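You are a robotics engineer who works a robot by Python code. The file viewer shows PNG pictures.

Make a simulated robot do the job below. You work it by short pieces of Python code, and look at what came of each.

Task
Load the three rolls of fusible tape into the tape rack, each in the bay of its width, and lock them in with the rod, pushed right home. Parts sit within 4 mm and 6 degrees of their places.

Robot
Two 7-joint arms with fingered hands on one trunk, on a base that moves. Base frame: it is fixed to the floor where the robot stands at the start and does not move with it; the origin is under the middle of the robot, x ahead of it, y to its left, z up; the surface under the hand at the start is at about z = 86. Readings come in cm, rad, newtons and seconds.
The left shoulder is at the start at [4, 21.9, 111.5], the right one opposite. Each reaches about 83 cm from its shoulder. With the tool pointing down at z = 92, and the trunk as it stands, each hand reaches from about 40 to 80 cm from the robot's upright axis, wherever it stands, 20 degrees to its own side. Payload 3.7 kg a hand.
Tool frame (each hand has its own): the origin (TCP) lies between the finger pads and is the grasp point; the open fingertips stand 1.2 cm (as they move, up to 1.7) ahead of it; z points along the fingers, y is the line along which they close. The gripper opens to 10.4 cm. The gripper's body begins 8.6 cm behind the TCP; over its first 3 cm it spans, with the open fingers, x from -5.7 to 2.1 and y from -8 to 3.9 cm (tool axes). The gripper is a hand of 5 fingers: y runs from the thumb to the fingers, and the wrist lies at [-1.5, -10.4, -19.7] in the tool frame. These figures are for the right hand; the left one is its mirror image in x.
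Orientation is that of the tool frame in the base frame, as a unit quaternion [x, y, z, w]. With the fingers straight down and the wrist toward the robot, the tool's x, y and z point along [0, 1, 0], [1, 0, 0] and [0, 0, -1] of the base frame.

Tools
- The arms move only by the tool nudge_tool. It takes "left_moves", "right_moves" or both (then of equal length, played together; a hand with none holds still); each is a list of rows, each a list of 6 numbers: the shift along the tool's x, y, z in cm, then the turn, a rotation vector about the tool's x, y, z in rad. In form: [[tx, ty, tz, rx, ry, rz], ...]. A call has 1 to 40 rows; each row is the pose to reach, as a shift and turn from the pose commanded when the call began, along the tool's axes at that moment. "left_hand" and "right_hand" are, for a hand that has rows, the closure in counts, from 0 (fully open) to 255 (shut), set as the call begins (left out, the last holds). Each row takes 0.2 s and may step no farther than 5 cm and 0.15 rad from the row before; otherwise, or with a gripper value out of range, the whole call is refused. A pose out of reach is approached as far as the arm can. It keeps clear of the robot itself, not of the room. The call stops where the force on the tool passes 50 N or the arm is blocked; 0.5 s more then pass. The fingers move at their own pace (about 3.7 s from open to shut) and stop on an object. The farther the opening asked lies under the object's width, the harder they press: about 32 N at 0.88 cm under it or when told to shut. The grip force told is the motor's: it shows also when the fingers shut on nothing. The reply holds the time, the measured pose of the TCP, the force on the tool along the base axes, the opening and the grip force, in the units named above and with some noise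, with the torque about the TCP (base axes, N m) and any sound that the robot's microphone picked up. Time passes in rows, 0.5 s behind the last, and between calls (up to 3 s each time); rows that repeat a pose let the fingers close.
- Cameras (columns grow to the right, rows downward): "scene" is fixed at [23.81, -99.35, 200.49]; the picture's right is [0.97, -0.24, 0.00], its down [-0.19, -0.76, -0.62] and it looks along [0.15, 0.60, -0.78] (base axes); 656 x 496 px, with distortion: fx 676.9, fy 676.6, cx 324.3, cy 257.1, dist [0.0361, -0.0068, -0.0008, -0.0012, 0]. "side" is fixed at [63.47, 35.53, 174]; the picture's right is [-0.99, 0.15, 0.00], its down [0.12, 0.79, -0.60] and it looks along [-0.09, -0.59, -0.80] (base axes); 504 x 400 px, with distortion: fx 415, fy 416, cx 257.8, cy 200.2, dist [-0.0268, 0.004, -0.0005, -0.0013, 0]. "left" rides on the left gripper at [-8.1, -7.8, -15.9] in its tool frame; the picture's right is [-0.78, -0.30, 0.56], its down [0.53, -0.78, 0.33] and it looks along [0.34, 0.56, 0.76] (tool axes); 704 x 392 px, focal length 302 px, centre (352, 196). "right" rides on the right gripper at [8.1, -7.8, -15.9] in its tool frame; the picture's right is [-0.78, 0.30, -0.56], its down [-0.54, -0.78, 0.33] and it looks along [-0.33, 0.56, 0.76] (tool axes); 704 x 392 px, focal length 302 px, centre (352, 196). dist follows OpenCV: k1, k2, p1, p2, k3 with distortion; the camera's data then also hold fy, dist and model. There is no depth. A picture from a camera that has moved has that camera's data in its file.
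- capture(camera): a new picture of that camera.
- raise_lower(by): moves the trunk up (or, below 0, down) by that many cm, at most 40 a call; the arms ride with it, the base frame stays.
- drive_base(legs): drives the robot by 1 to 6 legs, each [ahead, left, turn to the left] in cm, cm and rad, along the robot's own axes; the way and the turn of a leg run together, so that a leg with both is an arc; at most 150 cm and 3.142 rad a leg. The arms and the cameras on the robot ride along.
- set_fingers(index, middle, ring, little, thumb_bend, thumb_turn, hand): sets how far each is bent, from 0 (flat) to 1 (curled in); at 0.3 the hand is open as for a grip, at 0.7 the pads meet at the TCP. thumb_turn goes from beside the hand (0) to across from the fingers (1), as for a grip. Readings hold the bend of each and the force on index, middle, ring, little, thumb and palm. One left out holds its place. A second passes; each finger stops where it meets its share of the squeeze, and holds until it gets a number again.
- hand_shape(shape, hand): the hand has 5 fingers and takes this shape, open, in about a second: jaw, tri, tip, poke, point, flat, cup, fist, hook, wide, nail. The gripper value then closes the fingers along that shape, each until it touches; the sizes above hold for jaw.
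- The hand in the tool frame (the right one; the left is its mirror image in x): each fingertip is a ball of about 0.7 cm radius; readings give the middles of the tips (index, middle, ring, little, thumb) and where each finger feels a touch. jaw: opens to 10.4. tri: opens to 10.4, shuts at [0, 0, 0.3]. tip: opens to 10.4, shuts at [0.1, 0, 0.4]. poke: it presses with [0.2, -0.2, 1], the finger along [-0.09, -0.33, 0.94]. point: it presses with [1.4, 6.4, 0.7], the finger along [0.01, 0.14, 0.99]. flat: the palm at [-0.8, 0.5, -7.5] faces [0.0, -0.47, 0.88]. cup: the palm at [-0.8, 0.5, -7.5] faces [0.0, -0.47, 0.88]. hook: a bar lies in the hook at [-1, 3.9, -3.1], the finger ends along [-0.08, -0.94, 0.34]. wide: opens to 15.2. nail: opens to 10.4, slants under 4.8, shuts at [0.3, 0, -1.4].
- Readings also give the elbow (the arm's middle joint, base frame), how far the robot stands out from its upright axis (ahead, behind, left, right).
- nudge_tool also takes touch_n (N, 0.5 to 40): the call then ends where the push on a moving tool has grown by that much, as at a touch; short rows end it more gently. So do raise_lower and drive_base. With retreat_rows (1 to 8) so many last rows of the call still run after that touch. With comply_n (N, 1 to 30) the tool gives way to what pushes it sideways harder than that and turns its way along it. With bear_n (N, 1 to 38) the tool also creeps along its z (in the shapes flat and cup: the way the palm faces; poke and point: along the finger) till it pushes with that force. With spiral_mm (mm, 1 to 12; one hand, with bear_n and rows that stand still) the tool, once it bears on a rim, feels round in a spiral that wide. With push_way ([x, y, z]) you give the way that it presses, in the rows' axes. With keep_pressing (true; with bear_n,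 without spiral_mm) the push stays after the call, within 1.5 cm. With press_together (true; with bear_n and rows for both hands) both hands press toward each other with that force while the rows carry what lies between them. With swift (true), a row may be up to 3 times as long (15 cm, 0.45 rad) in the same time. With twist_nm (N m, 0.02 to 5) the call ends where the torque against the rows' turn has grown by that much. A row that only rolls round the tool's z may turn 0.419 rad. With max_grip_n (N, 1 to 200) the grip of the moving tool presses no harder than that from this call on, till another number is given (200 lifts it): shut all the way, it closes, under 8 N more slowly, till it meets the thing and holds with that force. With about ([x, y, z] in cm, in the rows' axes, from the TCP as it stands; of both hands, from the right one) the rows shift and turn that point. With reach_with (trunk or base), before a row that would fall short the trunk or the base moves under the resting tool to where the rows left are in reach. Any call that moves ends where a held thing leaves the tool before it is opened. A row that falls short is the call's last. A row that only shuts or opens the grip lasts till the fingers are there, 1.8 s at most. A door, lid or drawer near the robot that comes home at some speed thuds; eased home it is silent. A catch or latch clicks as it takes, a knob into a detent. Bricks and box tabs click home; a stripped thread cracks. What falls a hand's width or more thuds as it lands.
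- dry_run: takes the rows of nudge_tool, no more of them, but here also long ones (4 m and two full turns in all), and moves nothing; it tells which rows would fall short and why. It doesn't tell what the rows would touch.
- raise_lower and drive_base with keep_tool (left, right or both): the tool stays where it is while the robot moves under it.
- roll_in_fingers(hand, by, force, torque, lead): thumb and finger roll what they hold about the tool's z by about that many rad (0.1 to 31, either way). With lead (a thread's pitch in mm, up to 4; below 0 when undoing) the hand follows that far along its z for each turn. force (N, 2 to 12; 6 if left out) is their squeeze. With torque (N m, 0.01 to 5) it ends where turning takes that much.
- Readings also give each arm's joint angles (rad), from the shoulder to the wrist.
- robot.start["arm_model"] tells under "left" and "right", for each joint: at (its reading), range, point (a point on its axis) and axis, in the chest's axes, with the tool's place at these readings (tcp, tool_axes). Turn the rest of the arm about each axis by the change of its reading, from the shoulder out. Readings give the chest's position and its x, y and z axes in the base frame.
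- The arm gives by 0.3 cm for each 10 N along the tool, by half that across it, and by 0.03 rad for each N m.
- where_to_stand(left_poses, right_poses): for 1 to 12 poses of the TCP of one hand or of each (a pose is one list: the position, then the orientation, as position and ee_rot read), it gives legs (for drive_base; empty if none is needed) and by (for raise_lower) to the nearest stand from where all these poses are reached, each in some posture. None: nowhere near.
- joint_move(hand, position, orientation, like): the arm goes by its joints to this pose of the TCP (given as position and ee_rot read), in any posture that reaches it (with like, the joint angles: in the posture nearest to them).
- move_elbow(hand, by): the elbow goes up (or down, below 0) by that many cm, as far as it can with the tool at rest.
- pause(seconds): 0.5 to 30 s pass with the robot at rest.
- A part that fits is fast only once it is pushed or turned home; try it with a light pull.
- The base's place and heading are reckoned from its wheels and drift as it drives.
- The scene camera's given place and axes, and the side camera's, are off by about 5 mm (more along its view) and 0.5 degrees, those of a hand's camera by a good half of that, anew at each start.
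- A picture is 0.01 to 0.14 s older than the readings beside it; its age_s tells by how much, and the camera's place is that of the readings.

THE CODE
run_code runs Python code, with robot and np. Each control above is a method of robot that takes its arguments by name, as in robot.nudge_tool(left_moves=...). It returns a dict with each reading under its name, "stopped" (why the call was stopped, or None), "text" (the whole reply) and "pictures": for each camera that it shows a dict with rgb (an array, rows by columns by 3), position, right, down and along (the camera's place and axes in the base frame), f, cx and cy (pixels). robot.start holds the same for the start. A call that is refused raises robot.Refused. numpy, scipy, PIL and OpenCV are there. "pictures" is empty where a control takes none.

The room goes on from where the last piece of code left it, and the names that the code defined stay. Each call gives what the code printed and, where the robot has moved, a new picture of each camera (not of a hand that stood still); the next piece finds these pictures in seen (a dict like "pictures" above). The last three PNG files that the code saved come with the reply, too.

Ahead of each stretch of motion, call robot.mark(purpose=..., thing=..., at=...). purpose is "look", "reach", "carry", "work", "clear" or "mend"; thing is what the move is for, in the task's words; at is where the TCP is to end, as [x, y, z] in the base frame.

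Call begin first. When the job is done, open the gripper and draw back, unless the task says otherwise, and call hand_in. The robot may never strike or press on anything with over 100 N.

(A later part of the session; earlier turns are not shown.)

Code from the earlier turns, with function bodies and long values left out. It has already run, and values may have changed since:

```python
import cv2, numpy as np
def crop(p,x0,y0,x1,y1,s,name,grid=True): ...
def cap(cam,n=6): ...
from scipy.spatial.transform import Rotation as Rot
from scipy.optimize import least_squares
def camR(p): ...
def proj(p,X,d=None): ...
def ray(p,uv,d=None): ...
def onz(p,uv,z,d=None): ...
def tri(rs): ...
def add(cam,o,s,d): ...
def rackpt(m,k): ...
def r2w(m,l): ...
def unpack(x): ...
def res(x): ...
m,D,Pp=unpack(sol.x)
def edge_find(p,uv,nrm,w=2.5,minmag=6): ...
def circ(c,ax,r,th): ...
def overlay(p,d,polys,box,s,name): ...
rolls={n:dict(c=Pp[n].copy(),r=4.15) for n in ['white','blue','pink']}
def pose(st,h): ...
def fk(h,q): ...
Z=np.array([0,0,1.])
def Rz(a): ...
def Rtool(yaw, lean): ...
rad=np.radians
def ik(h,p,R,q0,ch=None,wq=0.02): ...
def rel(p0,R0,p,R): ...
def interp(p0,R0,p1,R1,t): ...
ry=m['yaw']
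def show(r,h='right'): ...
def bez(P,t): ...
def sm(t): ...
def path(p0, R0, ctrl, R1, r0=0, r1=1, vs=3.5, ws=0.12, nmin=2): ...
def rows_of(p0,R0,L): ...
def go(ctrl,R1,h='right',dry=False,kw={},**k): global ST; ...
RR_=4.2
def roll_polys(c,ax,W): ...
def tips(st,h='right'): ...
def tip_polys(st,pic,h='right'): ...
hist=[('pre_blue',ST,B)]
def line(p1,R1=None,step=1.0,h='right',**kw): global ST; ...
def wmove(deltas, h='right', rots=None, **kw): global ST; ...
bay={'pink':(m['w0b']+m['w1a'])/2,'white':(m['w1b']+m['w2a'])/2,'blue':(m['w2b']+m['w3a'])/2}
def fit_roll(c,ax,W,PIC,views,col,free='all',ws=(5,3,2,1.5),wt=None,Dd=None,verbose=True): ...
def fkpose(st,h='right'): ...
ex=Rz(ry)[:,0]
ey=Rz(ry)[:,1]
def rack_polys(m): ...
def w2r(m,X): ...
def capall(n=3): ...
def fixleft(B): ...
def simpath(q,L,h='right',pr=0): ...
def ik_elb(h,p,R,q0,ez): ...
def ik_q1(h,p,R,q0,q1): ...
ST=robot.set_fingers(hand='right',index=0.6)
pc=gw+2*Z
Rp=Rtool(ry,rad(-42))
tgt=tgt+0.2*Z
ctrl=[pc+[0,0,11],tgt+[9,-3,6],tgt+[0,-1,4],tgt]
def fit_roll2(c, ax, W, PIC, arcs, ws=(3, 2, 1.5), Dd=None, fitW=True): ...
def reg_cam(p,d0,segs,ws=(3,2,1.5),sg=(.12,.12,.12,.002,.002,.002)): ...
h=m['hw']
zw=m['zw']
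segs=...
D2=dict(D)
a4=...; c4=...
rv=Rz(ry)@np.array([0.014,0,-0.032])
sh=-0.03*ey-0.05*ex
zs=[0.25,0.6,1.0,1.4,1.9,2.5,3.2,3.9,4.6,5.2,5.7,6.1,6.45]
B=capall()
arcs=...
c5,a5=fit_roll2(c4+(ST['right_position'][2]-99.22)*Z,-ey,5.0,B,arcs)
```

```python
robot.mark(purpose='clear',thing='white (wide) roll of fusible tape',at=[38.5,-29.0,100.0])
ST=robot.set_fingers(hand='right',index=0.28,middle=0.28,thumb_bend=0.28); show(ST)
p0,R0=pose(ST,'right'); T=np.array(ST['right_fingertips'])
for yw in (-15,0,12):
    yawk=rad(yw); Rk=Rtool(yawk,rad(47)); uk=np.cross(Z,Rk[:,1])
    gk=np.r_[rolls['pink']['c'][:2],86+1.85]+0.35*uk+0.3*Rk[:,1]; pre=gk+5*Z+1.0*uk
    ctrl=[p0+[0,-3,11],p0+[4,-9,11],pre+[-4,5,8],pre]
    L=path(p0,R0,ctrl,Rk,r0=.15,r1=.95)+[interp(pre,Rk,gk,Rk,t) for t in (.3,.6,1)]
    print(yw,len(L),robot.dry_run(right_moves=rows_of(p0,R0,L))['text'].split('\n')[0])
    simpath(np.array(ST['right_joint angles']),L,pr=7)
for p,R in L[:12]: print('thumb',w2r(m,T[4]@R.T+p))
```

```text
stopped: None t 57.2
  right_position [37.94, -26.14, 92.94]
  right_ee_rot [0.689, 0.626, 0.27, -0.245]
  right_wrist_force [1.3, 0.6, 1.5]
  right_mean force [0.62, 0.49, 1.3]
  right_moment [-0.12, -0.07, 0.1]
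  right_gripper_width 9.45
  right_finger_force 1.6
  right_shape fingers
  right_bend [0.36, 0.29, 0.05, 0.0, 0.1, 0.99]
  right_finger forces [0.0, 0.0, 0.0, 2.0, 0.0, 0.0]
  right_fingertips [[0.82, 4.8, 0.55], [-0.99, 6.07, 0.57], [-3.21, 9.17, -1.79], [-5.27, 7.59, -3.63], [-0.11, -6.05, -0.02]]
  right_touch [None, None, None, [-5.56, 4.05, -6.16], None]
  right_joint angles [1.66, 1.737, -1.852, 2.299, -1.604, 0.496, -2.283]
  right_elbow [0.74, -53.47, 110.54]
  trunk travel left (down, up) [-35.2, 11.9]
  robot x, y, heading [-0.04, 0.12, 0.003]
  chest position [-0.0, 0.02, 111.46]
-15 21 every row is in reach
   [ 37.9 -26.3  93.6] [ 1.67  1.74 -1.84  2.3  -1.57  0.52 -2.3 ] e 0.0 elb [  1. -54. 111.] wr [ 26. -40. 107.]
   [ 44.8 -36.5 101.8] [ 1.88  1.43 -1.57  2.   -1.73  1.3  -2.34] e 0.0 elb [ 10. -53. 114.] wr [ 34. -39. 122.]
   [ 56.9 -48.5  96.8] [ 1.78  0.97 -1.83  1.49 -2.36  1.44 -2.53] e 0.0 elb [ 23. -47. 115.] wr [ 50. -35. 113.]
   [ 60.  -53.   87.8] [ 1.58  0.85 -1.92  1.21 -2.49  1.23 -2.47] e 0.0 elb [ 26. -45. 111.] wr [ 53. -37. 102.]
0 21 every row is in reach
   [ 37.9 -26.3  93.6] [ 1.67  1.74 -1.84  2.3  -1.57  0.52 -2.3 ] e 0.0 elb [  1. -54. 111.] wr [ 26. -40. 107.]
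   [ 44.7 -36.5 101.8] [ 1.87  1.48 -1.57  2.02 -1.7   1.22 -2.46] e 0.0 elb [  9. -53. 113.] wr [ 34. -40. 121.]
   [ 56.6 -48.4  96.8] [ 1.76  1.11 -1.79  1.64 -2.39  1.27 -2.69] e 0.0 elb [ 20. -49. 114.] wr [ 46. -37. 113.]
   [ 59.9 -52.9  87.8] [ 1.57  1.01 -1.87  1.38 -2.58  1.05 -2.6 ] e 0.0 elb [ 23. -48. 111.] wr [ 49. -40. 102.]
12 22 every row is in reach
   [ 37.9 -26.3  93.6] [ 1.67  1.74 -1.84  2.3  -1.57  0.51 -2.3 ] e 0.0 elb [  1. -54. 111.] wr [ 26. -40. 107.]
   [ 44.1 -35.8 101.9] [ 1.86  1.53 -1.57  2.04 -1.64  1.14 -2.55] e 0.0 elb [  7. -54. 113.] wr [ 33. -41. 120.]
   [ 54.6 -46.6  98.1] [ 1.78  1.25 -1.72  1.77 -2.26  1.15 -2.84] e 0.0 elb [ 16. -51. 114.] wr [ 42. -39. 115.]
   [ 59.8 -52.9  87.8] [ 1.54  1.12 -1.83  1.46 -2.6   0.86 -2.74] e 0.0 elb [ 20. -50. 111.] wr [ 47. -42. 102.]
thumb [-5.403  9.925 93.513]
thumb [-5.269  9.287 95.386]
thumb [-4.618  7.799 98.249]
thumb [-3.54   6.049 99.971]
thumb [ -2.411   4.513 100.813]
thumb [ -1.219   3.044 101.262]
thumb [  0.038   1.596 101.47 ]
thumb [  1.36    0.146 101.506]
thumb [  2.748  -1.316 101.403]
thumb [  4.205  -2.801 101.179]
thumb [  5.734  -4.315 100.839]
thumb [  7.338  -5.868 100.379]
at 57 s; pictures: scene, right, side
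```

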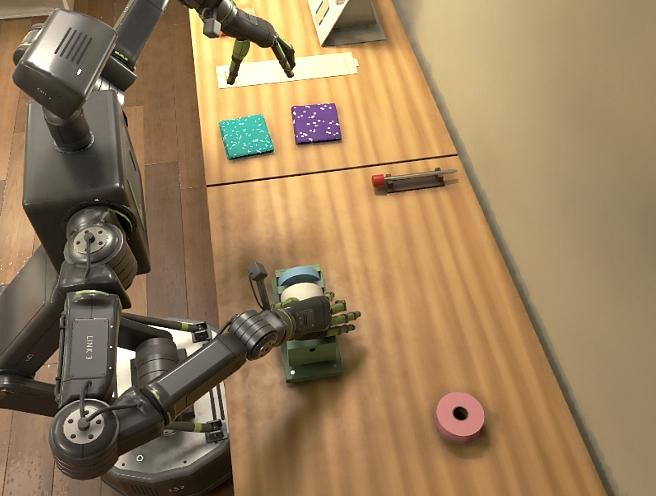

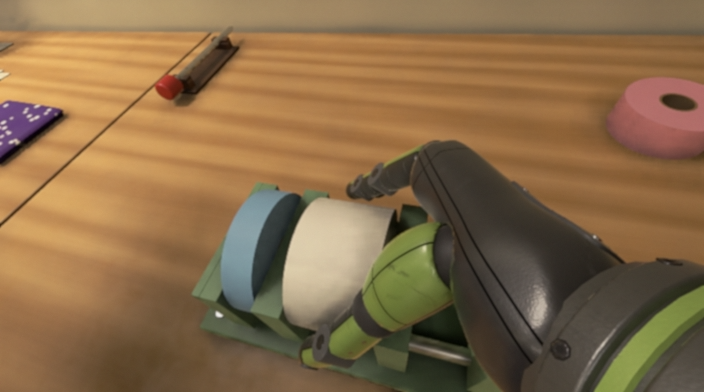

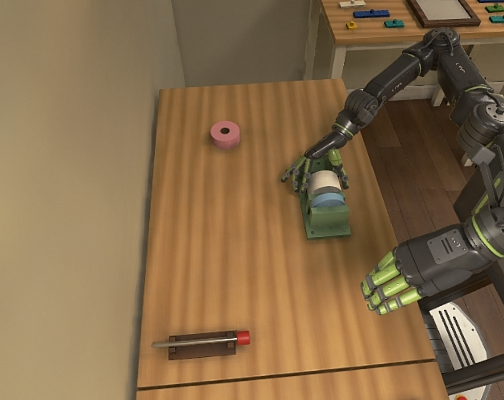

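```python
yawk=rad(-4); Rk=Rtool(yawk,rad(47)); uk=np.cross(Z,Rk[:,1])
gk=np.r_[rolls['pink']['c'][:2],86+1.9]+0.35*uk+0.3*Rk[:,1]; pre=gk+5*Z+1.0*uk
robot.mark(purpose='reach',thing='pink (medium) roll of fusible tape',at=[float(x) for x in gk])
L=go([p0+[0,-1.5,11],p0+[4,-9,11],pre+[-4,5,8],pre],Rk,r0=.15,r1=.95)
B=capall(); hist.append(('pre_pink',ST,B))
ck=np.r_[rolls['pink']['c'][:2],87.7]
c2,_=fit_roll(ck,Z,3.5,B,['right'],'pink','xyz')
overlay(B['right'],D['right'],roll_polys(ck,Z,3.5)+tip_polys(ST,B['right']),(190,150,430,385),4,'a.png')
seat=lambda n,W,z=92.1:roll_polys(r2w(m,[0,bay[n],z]),ey,W)[:2]
overlay(B['scene'],D['scene'],seat('blue',2)+seat('white',5),(255,235,365,395),6,'b.png')
overlay(B['side'],D['side'],seat('blue',2)+seat('white',5),(280,140,370,245),9,'c.png');
```

```text
18 rows; every row is in reach
stopped: None t 61.4
  right_position [59.77, -51.98, 92.87]
  right_ee_rot [0.673, 0.624, -0.292, 0.269]
  right_wrist_force [0.5, 0.0, -0.6]
  right_moment [-0.01, -0.02, -0.02]
  right_gripper_width 10.62
  right_finger_force 0.0
  right_shape fingers
  right_bend [0.29, 0.28, 0.05, 0.0, 0.34, 0.99]
  right_finger forces [0.0, 0.0, 0.0, 0.0, 0.0, 0.0]
  right_fingertips [[0.59, 6.02, 0.22], [-1.17, 6.22, 0.38], [-3.21, 9.17, -1.79], [-5.27, 7.62, -3.7], [-0.06, -6.11, 0.1]]
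  right_joint angles [1.646, 0.99, -1.813, 1.408, -2.515, 1.211, -2.658]
  right_elbow [22.99, -47.52, 112.29]
  right joints allow a turn about the tool's z of [1.745, -0.175]
  trunk travel left (down, up) [-35.2, 11.9]
  robot x, y, heading [-0.04, 0.12, 0.003]
  chest position [0.18, -0.14, 111.34]
err [-0.198 -0.019 -0.03 ] [ 0.224  0.118 -0.385]
['right'] c [ 59.818 -53.743  87.582] ax [0. 0. 1.] [('right', 66)] med 0.15
at 61 s; pictures: scene, right, side, a.png, b.png, c.png
```

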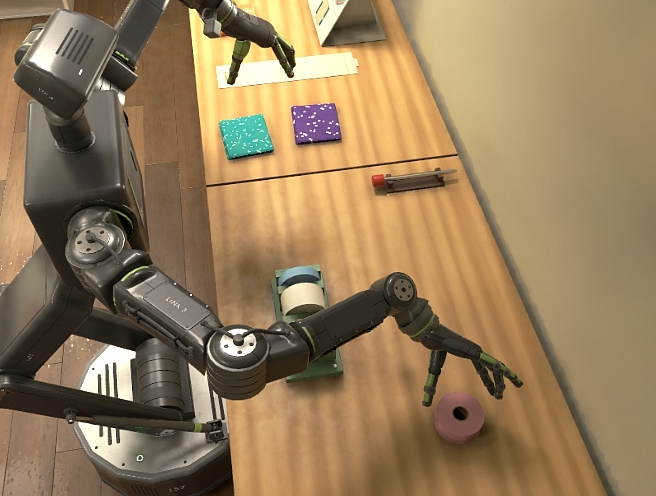

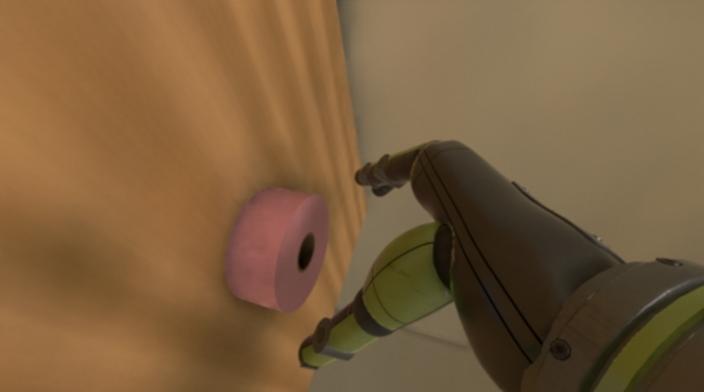

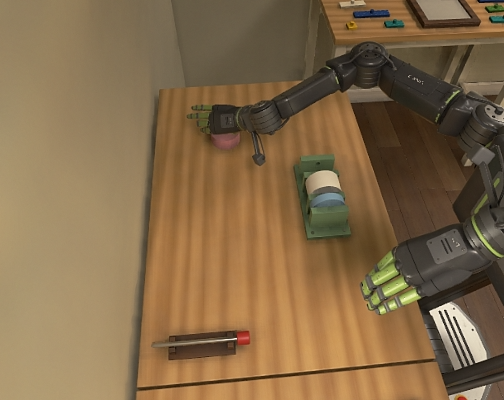

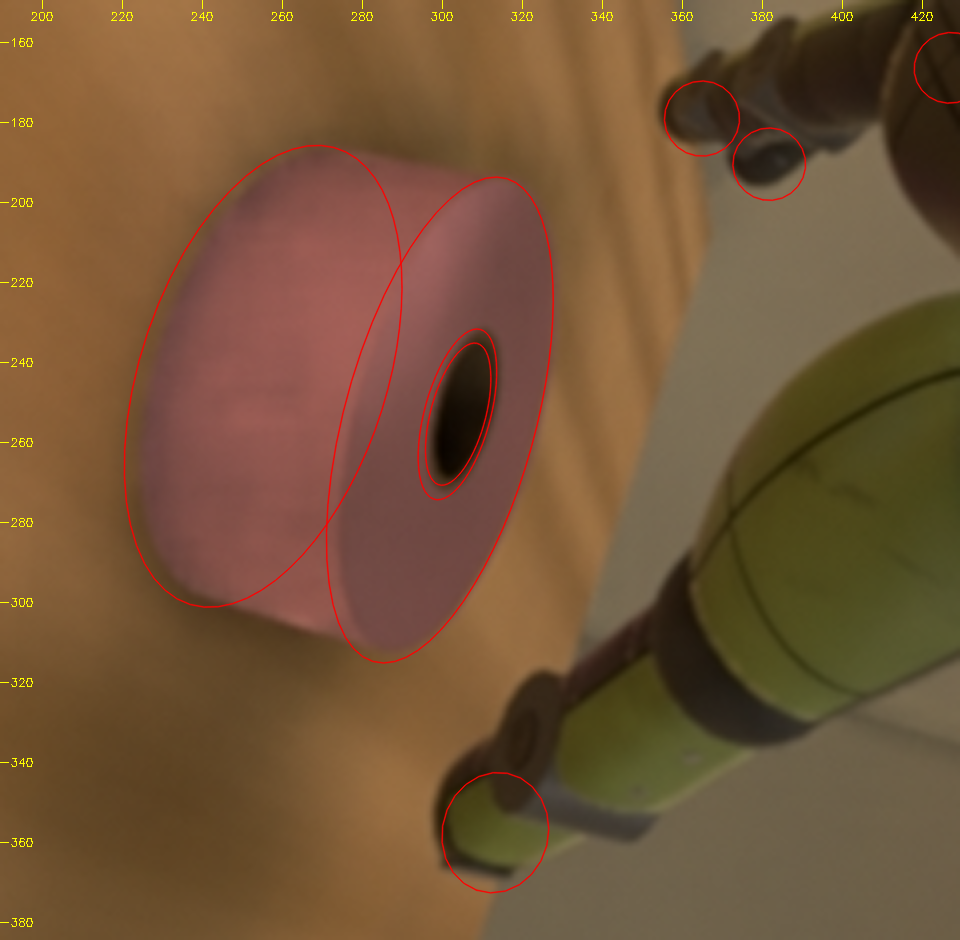

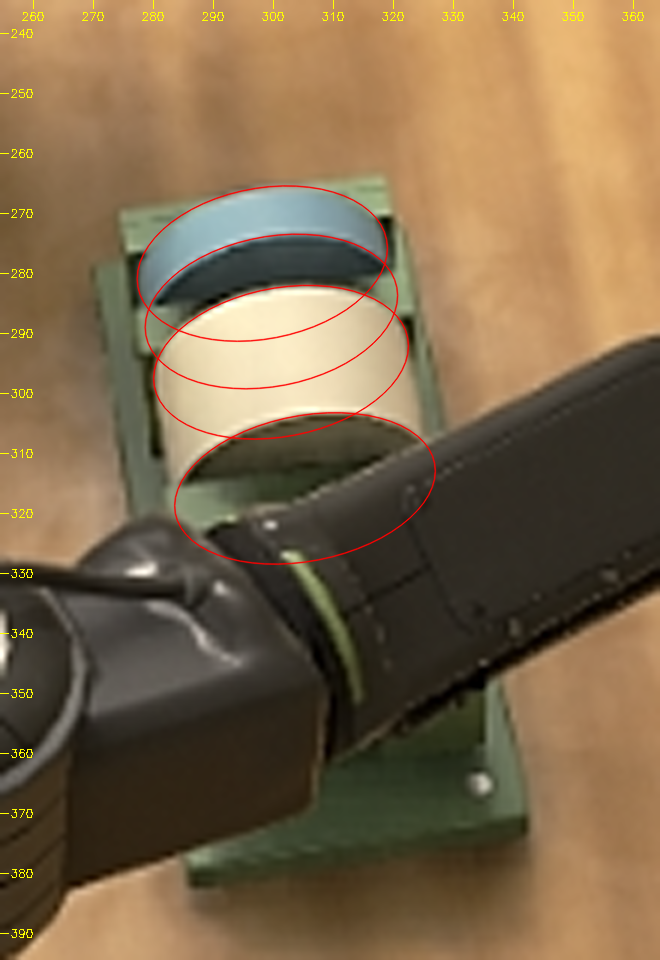

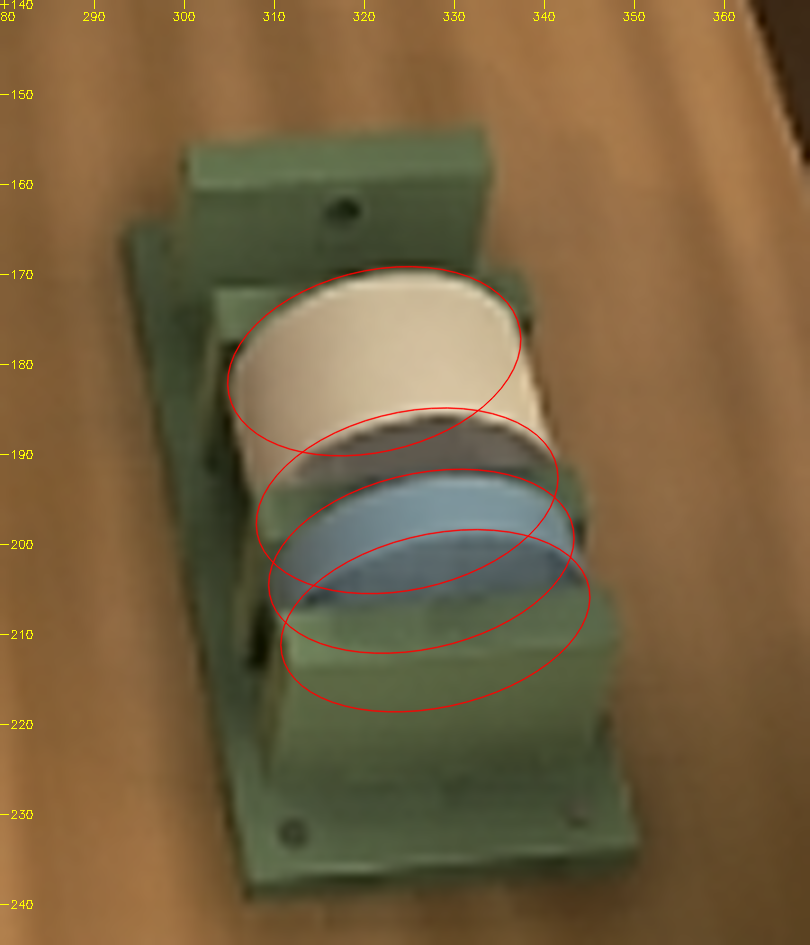

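```python
gk=gk+[0.1,-0.15,0]; d=gk-pre
wmove([d*t for t in (.2,.45,.7,.9,1)],touch_n=3)
if ST['stopped'] is None:
    ST=robot.set_fingers(hand='right',index=0.6,middle=0.55,thumb_bend=0.58); show(ST); print(tips(ST))
    ff=ST['right_finger forces']
    if ff[4]>2.5 and ff[0]>0.8 and ff[1]>0.8:
        robot.mark(purpose='carry',thing='pink (medium) roll of fusible tape',at=[float(x) for x in r2w(m,[0.4,bay['pink'],92.5])])
        wmove([[0,0,z] for z in (0.1,0.3,0.7,1.3,2.0)])
B=capall()
c3,a3=fit_roll(ck+(ST['right_position'][2]-gk[2])*Z,Z,3.5,B,['scene','right','side'],'pink')
overlay(B['right'],D['right'],roll_polys(c3,a3,3.5)+tip_polys(ST,B['right']),(240,150,430,385),4,'a.png')
overlay(B['scene'],D['scene'],roll_polys(c3,a3,3.5)+tip_polys(ST,B['scene']),(400,335,525,455),7,'b.png');
```

```text
stopped: None t 64.2
  right_position [60.06, -53.29, 87.76]
  right_ee_rot [0.673, 0.624, -0.291, 0.269]
  right_wrist_force [-0.7, 0.1, 0.3]
  right_moment [0.01, -0.02, -0.04]
  right_gripper_width 10.62
  right_finger_force 0.1
  right_shape fingers
  right_bend [0.29, 0.28, 0.05, 0.0, 0.21, 0.99]
  right_finger forces [0.1, 0.1, 0.0, 0.0, 0.1, 0.1]
  right_fingertips [[0.59, 6.02, 0.22], [-1.17, 6.22, 0.38], [-3.21, 9.17, -1.79], [-5.27, 7.62, -3.7], [-0.06, -6.11, 0.1]]
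  right_joint angles [1.567, 0.972, -1.869, 1.339, -2.562, 1.107, -2.569]
  right_elbow [23.66, -46.94, 110.87]
  right joints allow a turn about the tool's z of [1.745, -0.349]
  trunk travel left (down, up) [-35.2, 11.9]
  robot x, y, heading [-0.04, 0.12, 0.003]
  chest position [0.18, -0.14, 111.42]
stopped: None t 65.5
  right_position [59.92, -53.25, 87.78]
  right_ee_rot [0.674, 0.624, -0.291, 0.269]
  right_wrist_force [1.0, 0.4, -0.1]
  right_mean force [0.26, -0.04, 0.06]
  right_moment [0.0, -0.05, -0.01]
  right_gripper_width 8.37
  right_finger_force 4.5
  right_shape fingers
  right_bend [0.42, 0.47, 0.05, 0.0, 0.2, 1.0]
  right_finger forces [2.6, 2.1, 0.1, 0.0, 4.2, 0.0]
  right_fingertips [[0.71, 3.83, 0.84], [-1.15, 3.66, 0.46], [-3.21, 9.17, -1.79], [-5.27, 7.62, -3.7], [-0.55, -6.05, 0.02]]
  right_touch [[0.5, 2.89, -0.65], [-1.17, 3.09, 0.41], None, None, [-0.47, -4.71, -2.34]]
  right_joint angles [1.569, 0.976, -1.868, 1.344, -2.564, 1.108, -2.567]
  right_elbow [23.35, -47.35, 110.74]
  trunk travel left (down, up) [-35.2, 11.9]
  robot x, y, heading [-0.04, 0.12, 0.003]
  chest position [0.19, -0.14, 111.42]
[[ 63.728 -53.669  86.685]
 [ 63.483 -54.653  88.299]
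 [ 68.995 -54.855  91.338]
 [ 67.449 -54.76   94.148]
 [ 53.858 -53.174  88.17 ]]
stopped: None t 66.9
  right_position [59.92, -53.25, 89.85]
  right_ee_rot [0.673, 0.624, -0.291, 0.269]
  right_wrist_force [0.4, -0.1, -0.5]
  right_moment [0.0, 0.0, -0.03]
  right_gripper_width 8.24
  right_finger_force 4.2
  right_shape fingers
  right_bend [0.43, 0.47, 0.05, 0.0, 0.38, 0.99]
  right_finger forces [0.1, 4.4, 0.1, 0.1, 4.5, 0.0]
  right_fingertips [[0.71, 3.83, 0.84], [-1.17, 3.58, 0.49], [-3.21, 9.17, -1.79], [-5.27, 7.62, -3.7], [-0.34, -5.96, 0.13]]
  right_touch [None, [-1.13, 3.13, 0.41], None, None, [-0.41, -5.21, -0.3]]
  right_joint angles [1.606, 0.988, -1.857, 1.361, -2.538, 1.133, -2.609]
  right_elbow [23.24, -47.28, 111.99]
  right joints allow a turn about the tool's z of [1.745, -0.349]
  trunk travel left (down, up) [-35.2, 11.9]
  robot x, y, heading [-0.04, 0.12, 0.003]
  chest position [0.19, -0.15, 111.42]
['scene', 'right', 'side'] c [ 58.789 -53.468  89.978] ax [ 0.067 -0.015  0.998] [('scene', 51), ('right', 39), ('side', 8)] med 0.16
at 67 s; pictures: scene, right, side, a.png, b.png
```

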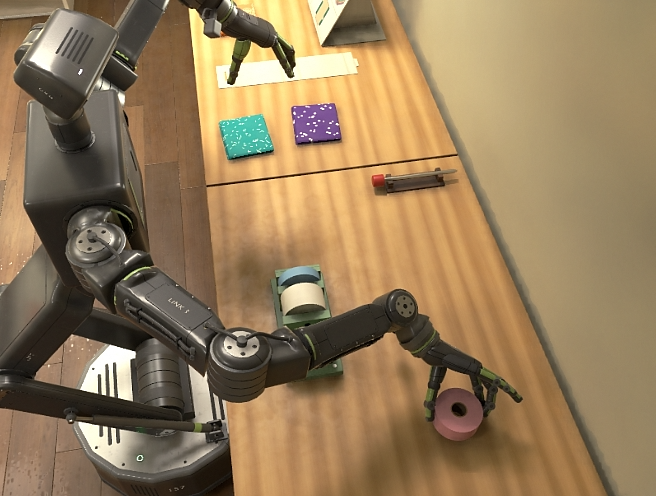

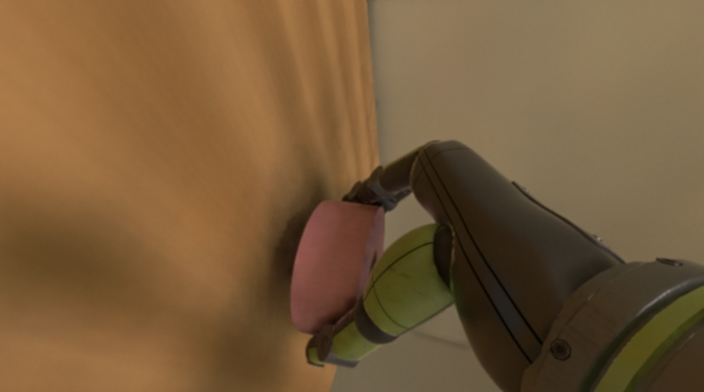

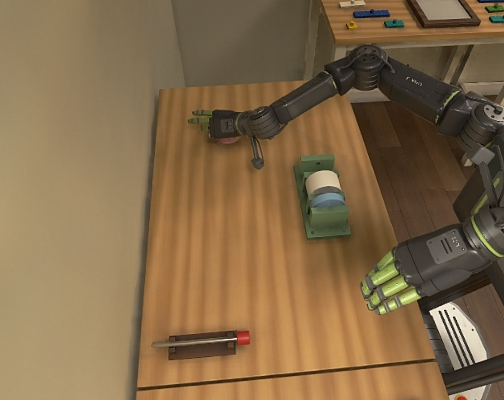

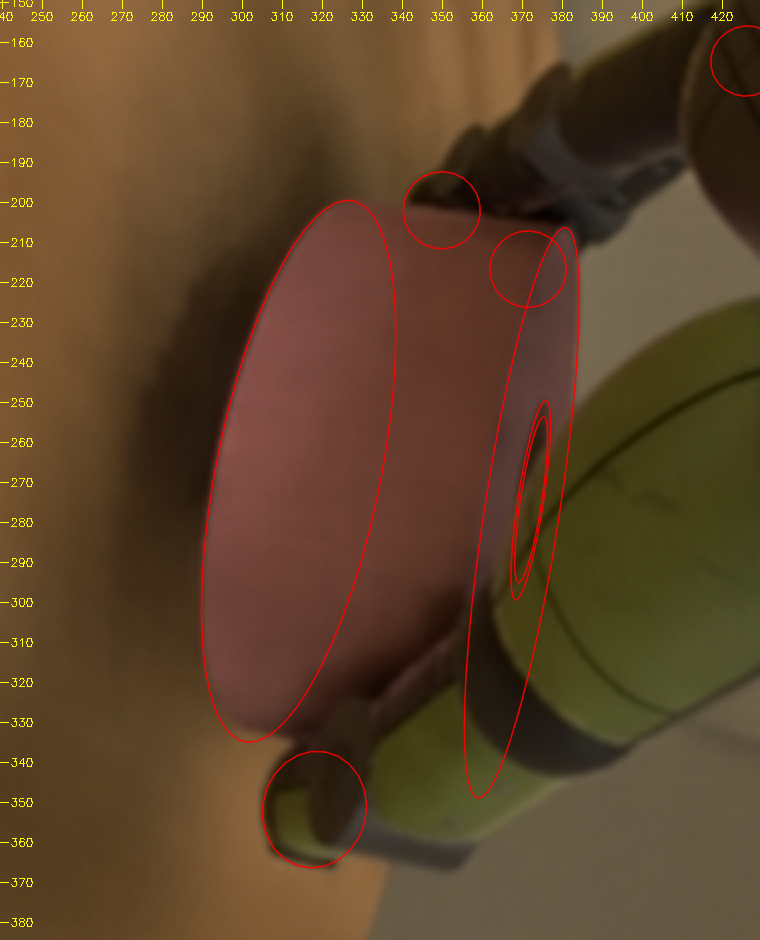

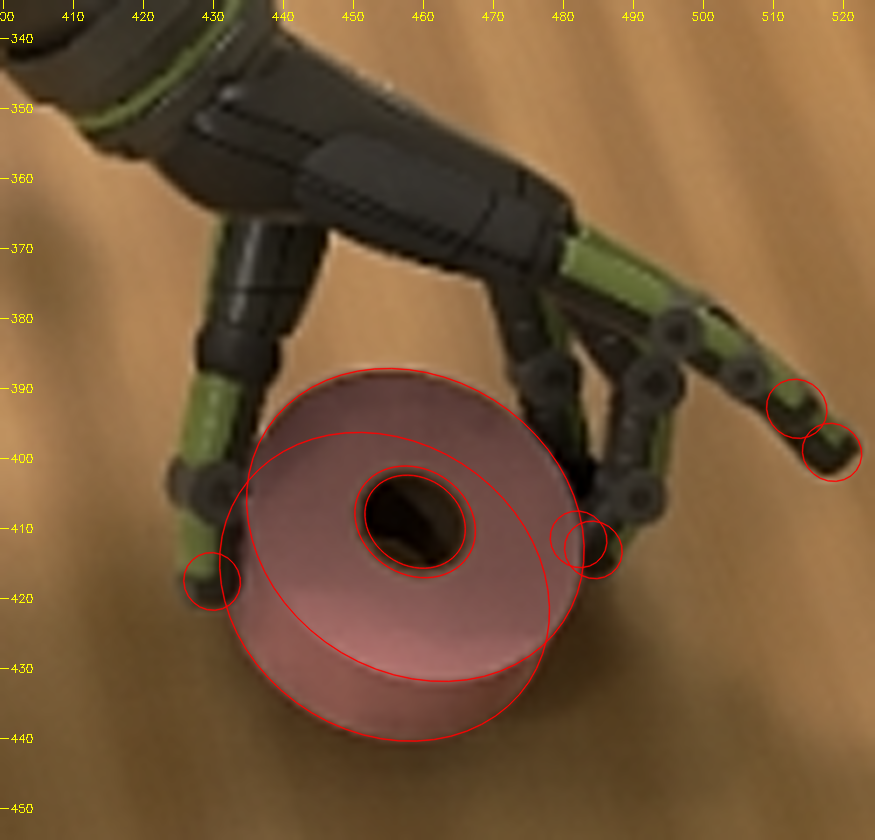

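```python
ST=robot.set_fingers(hand='right',index=0.62); show(ST)
B=capall()
c3,a3=fit_roll(c3,a3,3.5,B,['scene','right','side'],'pink',ws=(3,2,1.5))
pc,Rc=pose(ST,'right'); pc=(pc+np.array([59.95,-53.26,89.82]))/2
ct=(c3-pc)@Rc; at_=a3@Rc; print(ct,at_)
Rp=Rtool(ry,rad(-43)); Rp=Rot.from_rotvec(np.cross(Rp@at_,-ey)).as_matrix()@Rp
tgt=r2w(m,[0,bay['pink'],99.0])-Rp@ct
if ST['right_finger forces'][4]>3.5:
    ST['right_position']=list(pc)
    L=go([pc+[0,0,10],tgt+[8,-8,5],tgt+[0,-1,3],tgt],Rp,r0=0.05,r1=0.8,vs=2.4,ws=0.1)
    B=capall(); hist.append(('pink_over',ST,B))
    c4=r2w(m,[0,bay['pink'],98.9]); a4=-ey
    overlay(B['right'],D['right'],roll_polys(c4,a4,3.5)[:2]+rack_polys(m),(130,170,460,392),3,'a.png')
    overlay(B['scene'],D['scene'],roll_polys(c4,a4,3.5)[:2],(255,235,365,395),6,'b.png')
    overlay(B['side'],D['side'],roll_polys(c4,-a4,3.5),(275,120,370,230),9,'c.png');
```

```text
stopped: None t 67.8
  right_position [59.92, -53.27, 89.81]
  right_ee_rot [0.673, 0.624, -0.291, 0.269]
  right_wrist_force [-0.1, 0.4, -1.7]
  right_mean force [-0.23, 0.19, -0.87]
  right_moment [0.0, 0.0, 0.0]
  right_gripper_width 7.99
  right_finger_force 6.8
  right_shape fingers
  right_bend [0.46, 0.49, 0.05, 0.0, 0.38, 1.0]
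  right_finger forces [3.3, 3.6, 0.1, 0.1, 7.0, 0.1]
  right_fingertips [[0.68, 3.34, 0.8], [-1.26, 3.35, 0.52], [-3.21, 9.17, -1.79], [-5.27, 7.62, -3.7], [-0.5, -6.01, 0.01]]
  right_touch [[0.56, 2.93, 0.73], [-1.12, 2.93, 0.42], None, None, [-0.49, -5.35, -0.31]]
  right_joint angles [1.606, 0.988, -1.857, 1.361, -2.539, 1.133, -2.609]
  right_elbow [23.23, -47.27, 111.89]
  trunk travel left (down, up) [-35.2, 11.9]
  robot x, y, heading [-0.04, 0.12, 0.003]
  chest position [0.2, -0.15, 111.42]
['scene', 'right', 'side'] c [ 58.573 -53.462  89.992] ax [0.092 0.007 0.996] [('scene', 53), ('right', 39), ('side', 9)] med 0.14
[-0.333 -1.343  0.098] [-0.715  0.09  -0.693]
21 rows; every row is in reach
stopped: None t 72.9
  right_position [38.12, -32.37, 99.32]
  right_ee_rot [0.703, 0.606, 0.28, -0.245]
  right_wrist_force [-0.5, -0.7, -1.1]
  right_moment [0.01, 0.0, -0.01]
  right_gripper_width 7.99
  right_finger_force 7.4
  right_shape fingers
  right_bend [0.46, 0.48, 0.05, 0.0, 0.38, 0.99]
  right_finger forces [3.1, 4.1, 0.0, 0.0, 7.4, 0.0]
  right_fingertips [[0.68, 3.34, 0.8], [-1.17, 3.44, 0.46], [-3.21, 9.17, -1.79], [-5.27, 7.62, -3.7], [-0.43, -5.91, 0.08]]
  right_touch [[0.68, 2.85, 0.76], [-1.1, 3.01, 0.38], None, None, [-0.46, -5.31, -0.3]]
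  right_joint angles [1.777, 1.845, -1.688, 2.176, -1.26, 0.757, -2.513]
  right_elbow [-2.56, -52.83, 109.77]
  right joints allow a turn about the tool's z of [5.934, -0.175]
  trunk travel left (down, up) [-35.2, 11.9]
  robot x, y, heading [-0.04, 0.12, 0.003]
  chest position [0.07, -0.12, 111.5]
err [-0.145  0.14   0.019] [-0.381  0.303  0.37 ]
at 73 s; pictures: scene, right, side, a.png, b.png, c.png
```

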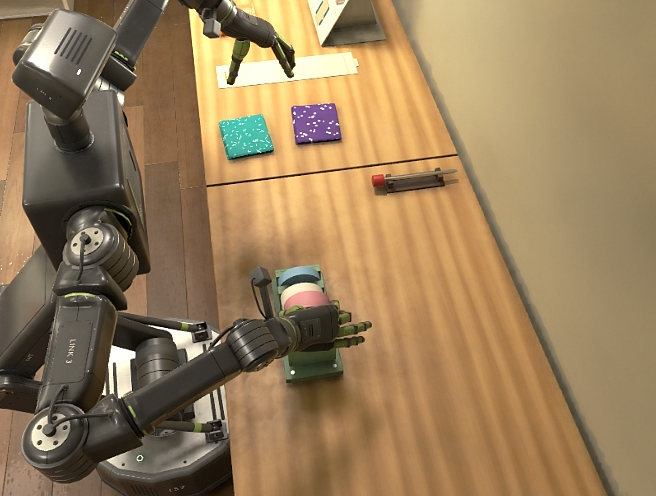

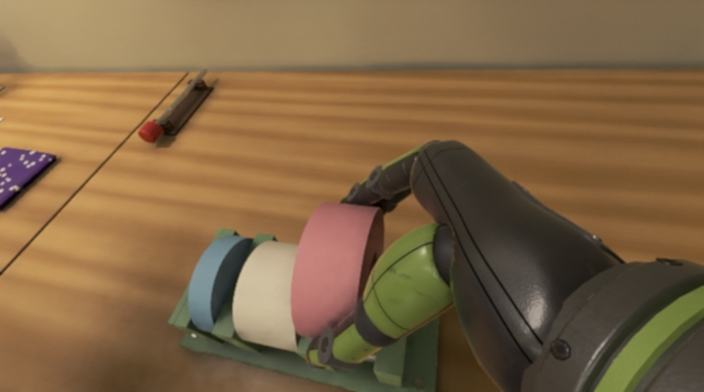

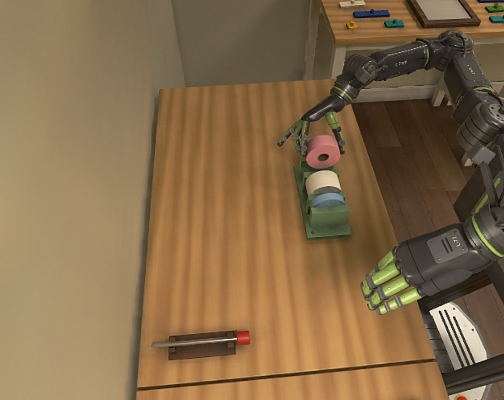

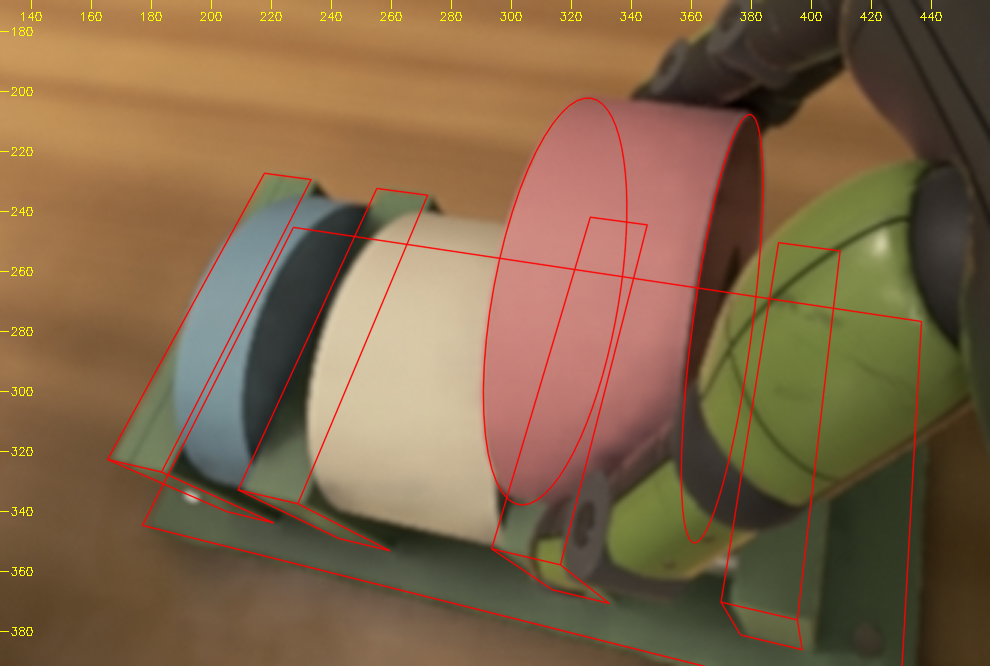

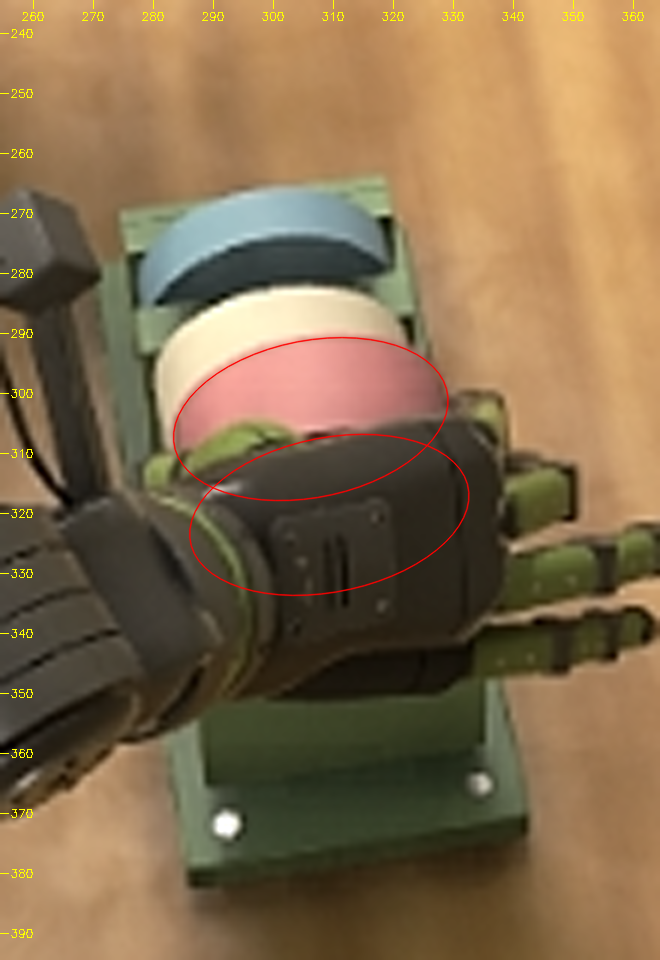

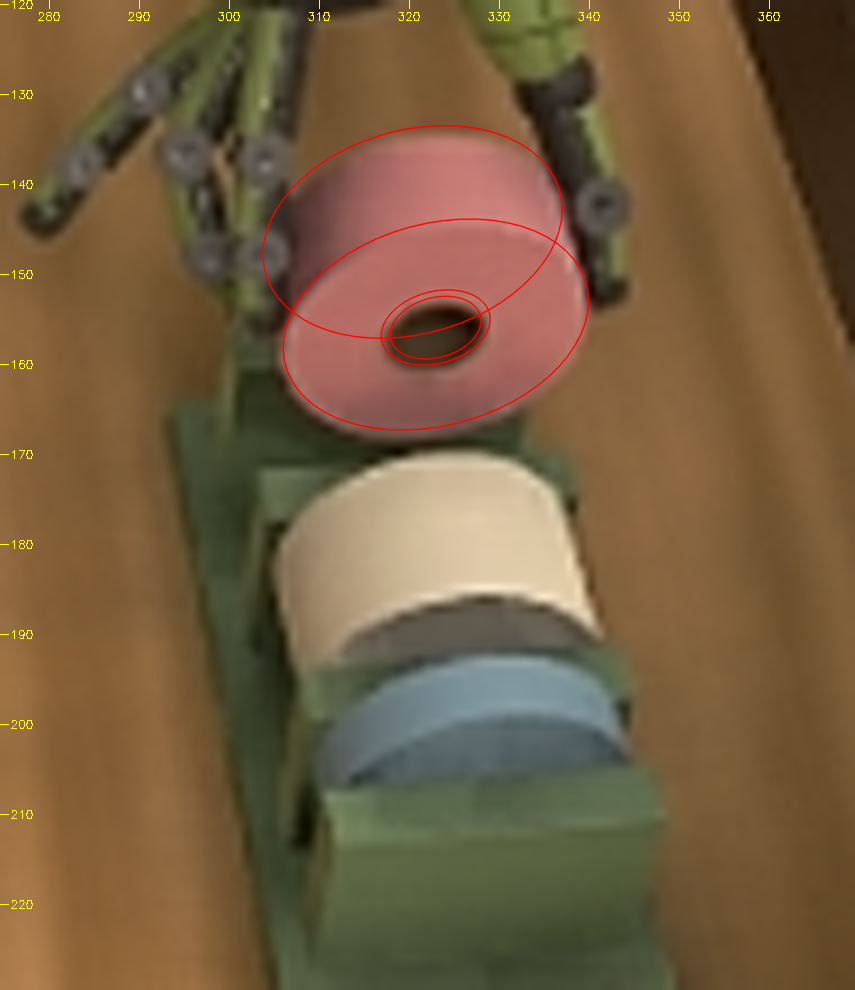

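```python
arcs={'side':lambda u,s:(s<0 and u[0]>307 and u[1]>154) or (s>0 and 309<u[0]<333),'scene':lambda u,s:s<0 and u[1]<303,
      'right':lambda u,s:(s<0 and u[1]<332) or (s>0 and 209<u[1]<285 and (u[0]<372 or u[1]<245))}
for vs in (['side','scene'],['right'],['side','scene','right']):
    c4,a4=fit_roll2(r2w(m,[0,bay['pink']+.1,98.7]),-ey,3.5,B,{v:arcs[v] for v in vs})
h=m['hw']
segs=[([-h,m['w3b'],zw],[h,m['w3b'],zw],10),([-h,0,zw],[-2.8,0,zw],6),([-h,m['w0b'],zw],[-3,m['w0b'],zw],5),([-h,m['w2a'],zw],[-h,m['w2b'],zw],3),([h,m['w2a'],zw],[h,m['w2b'],zw],3),([-h,m['w1a']+.7,zw],[-h,m['w1b'],zw],3),([-h,m['w3a'],zw],[-h,m['w3b'],zw],3),([h,m['w3a'],zw],[h,m['w3b'],zw],3),([-h,0,zw],[-h,m['w0b'],zw],3),([-4,m['w2b'],zw],[-2.5,m['w2b'],zw],4)]
D2=dict(D); D2['right']=reg_cam(B['right'],D['right'],segs)
for vs in (['right'],['side','scene','right']):
    c4,a4=fit_roll2(c4,a4,3.5,B,{v:arcs[v] for v in vs},Dd=D2)
print(bay)
overlay(B['right'],D2['right'],roll_polys(c4,a4,3.5)[:2]+rack_polys(m),(130,170,460,392),3,'a.png');
```

```text
['side', 'scene'] rack [ 0.043  3.911 98.858] ax [-0.024 -0.999 -0.024] W 3.41 [48, 30] med 0.08
['right'] rack [ 0.158  3.721 98.68 ] ax [-0.013 -1.    -0.004] W 3.55 [53] med 0.08
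['side', 'scene', 'right'] rack [ 0.112  3.711 98.71 ] ax [-0.01  -1.    -0.004] W 3.55 [49, 28, 53] med 0.24
reg 31 shift(rack) [-0.035  0.138 -0.002] [0.    0.001 0.002] 0.3106880359155029
['right'] rack [ 0.127  3.853 98.685] ax [-0.015 -1.    -0.005] W 3.55 [53] med 0.1
['side', 'scene', 'right'] rack [ 0.061  3.821 98.788] ax [-0.013 -1.    -0.005] W 3.53 [48, 29, 53] med 0.12
{'pink': np.float64(3.6113626596590267), 'white': np.float64(9.90930028231595), 'blue': np.float64(15.487064743220545)}
at 73 s; pictures: a.png
```

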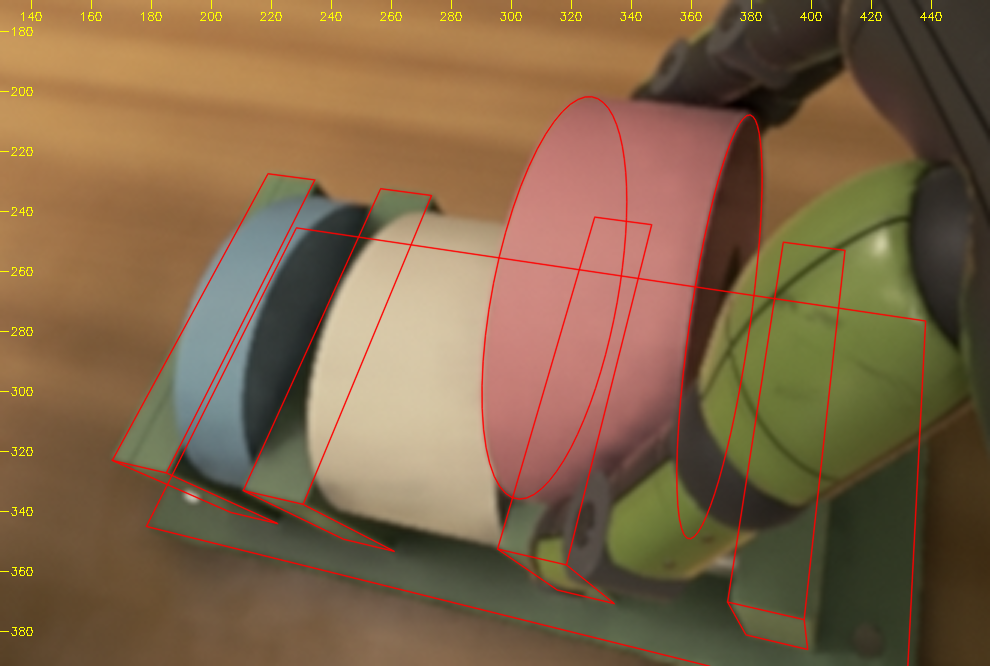

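```python
rv=Rz(ry)@np.array([-0.008,0,0.015]); sh=-0.19*ey-0.1*ex
zs=[0.25,0.6,1.0,1.4,1.9,2.5,3.2,3.9,4.6,5.2,5.7,6.1,6.4,6.65]
z0=ST['right_position'][2]
wmove([sh-z*Z for z in zs],rots=[rv*min(1,(i+1)/2) for i in range(len(zs))],touch_n=2)
B=capall()
arcs={'side':lambda u,s:(s<0 and u[0]>307 and u[1]<168) or (s>0 and 309<u[0]<330),'scene':lambda u,s:s<0 and u[1]<322,
      'right':lambda u,s:(s<0 and u[1]<332) or (s>0 and 209<u[1]<285 and u[0]<372)}
c5,a5=fit_roll2(c4+sh+(ST['right_position'][2]-z0)*Z,-ey,3.5,B,arcs)
overlay(B['right'],D['right'],[],(130,170,460,392),3,'a.png')
overlay(B['scene'],D['scene'],roll_polys(c5,a5,3.5)[:2],(255,235,365,395),6,'b.png')
overlay(B['side'],D['side'],roll_polys(c5,-a5,3.5)[:2],(275,120,370,230),9,'c.png');
```

```text
stopped: None t 76.5
  right_position [38.25, -32.6, 92.73]
  right_ee_rot [0.7, 0.608, 0.28, -0.247]
  right_wrist_force [0.2, 0.4, -0.9]
  right_moment [-0.02, 0.02, -0.03]
  right_gripper_width 7.99
  right_finger_force 7.5
  right_shape fingers
  right_bend [0.46, 0.48, 0.05, 0.0, 0.38, 0.99]
  right_finger forces [3.2, 4.0, 0.1, 0.0, 7.9, 0.0]
  right_fingertips [[0.68, 3.34, 0.8], [-1.17, 3.44, 0.46], [-3.21, 9.17, -1.79], [-5.27, 7.62, -3.7], [-0.43, -5.91, 0.08]]
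  right_touch [[0.52, 2.94, 0.73], [-1.11, 3.01, 0.44], None, None, [-0.48, -5.33, -0.31]]
  right_joint angles [1.682, 1.833, -1.859, 2.147, -1.246, 0.548, -2.683]
  right_elbow [-2.02, -52.87, 110.18]
  right joints allow a turn about the tool's z of [6.109, -0.175]
  trunk travel left (down, up) [-35.2, 11.9]
  robot x, y, heading [-0.04, 0.12, 0.003]
  chest position [0.07, -0.1, 111.5]
['side', 'scene', 'right'] rack [ 0.15   3.522 91.935] ax [ 0.016 -1.    -0.019] W 3.59 [35, 25, 34] med 0.2
at 76 s; pictures: scene, right, side, a.png, b.png, c.png
```

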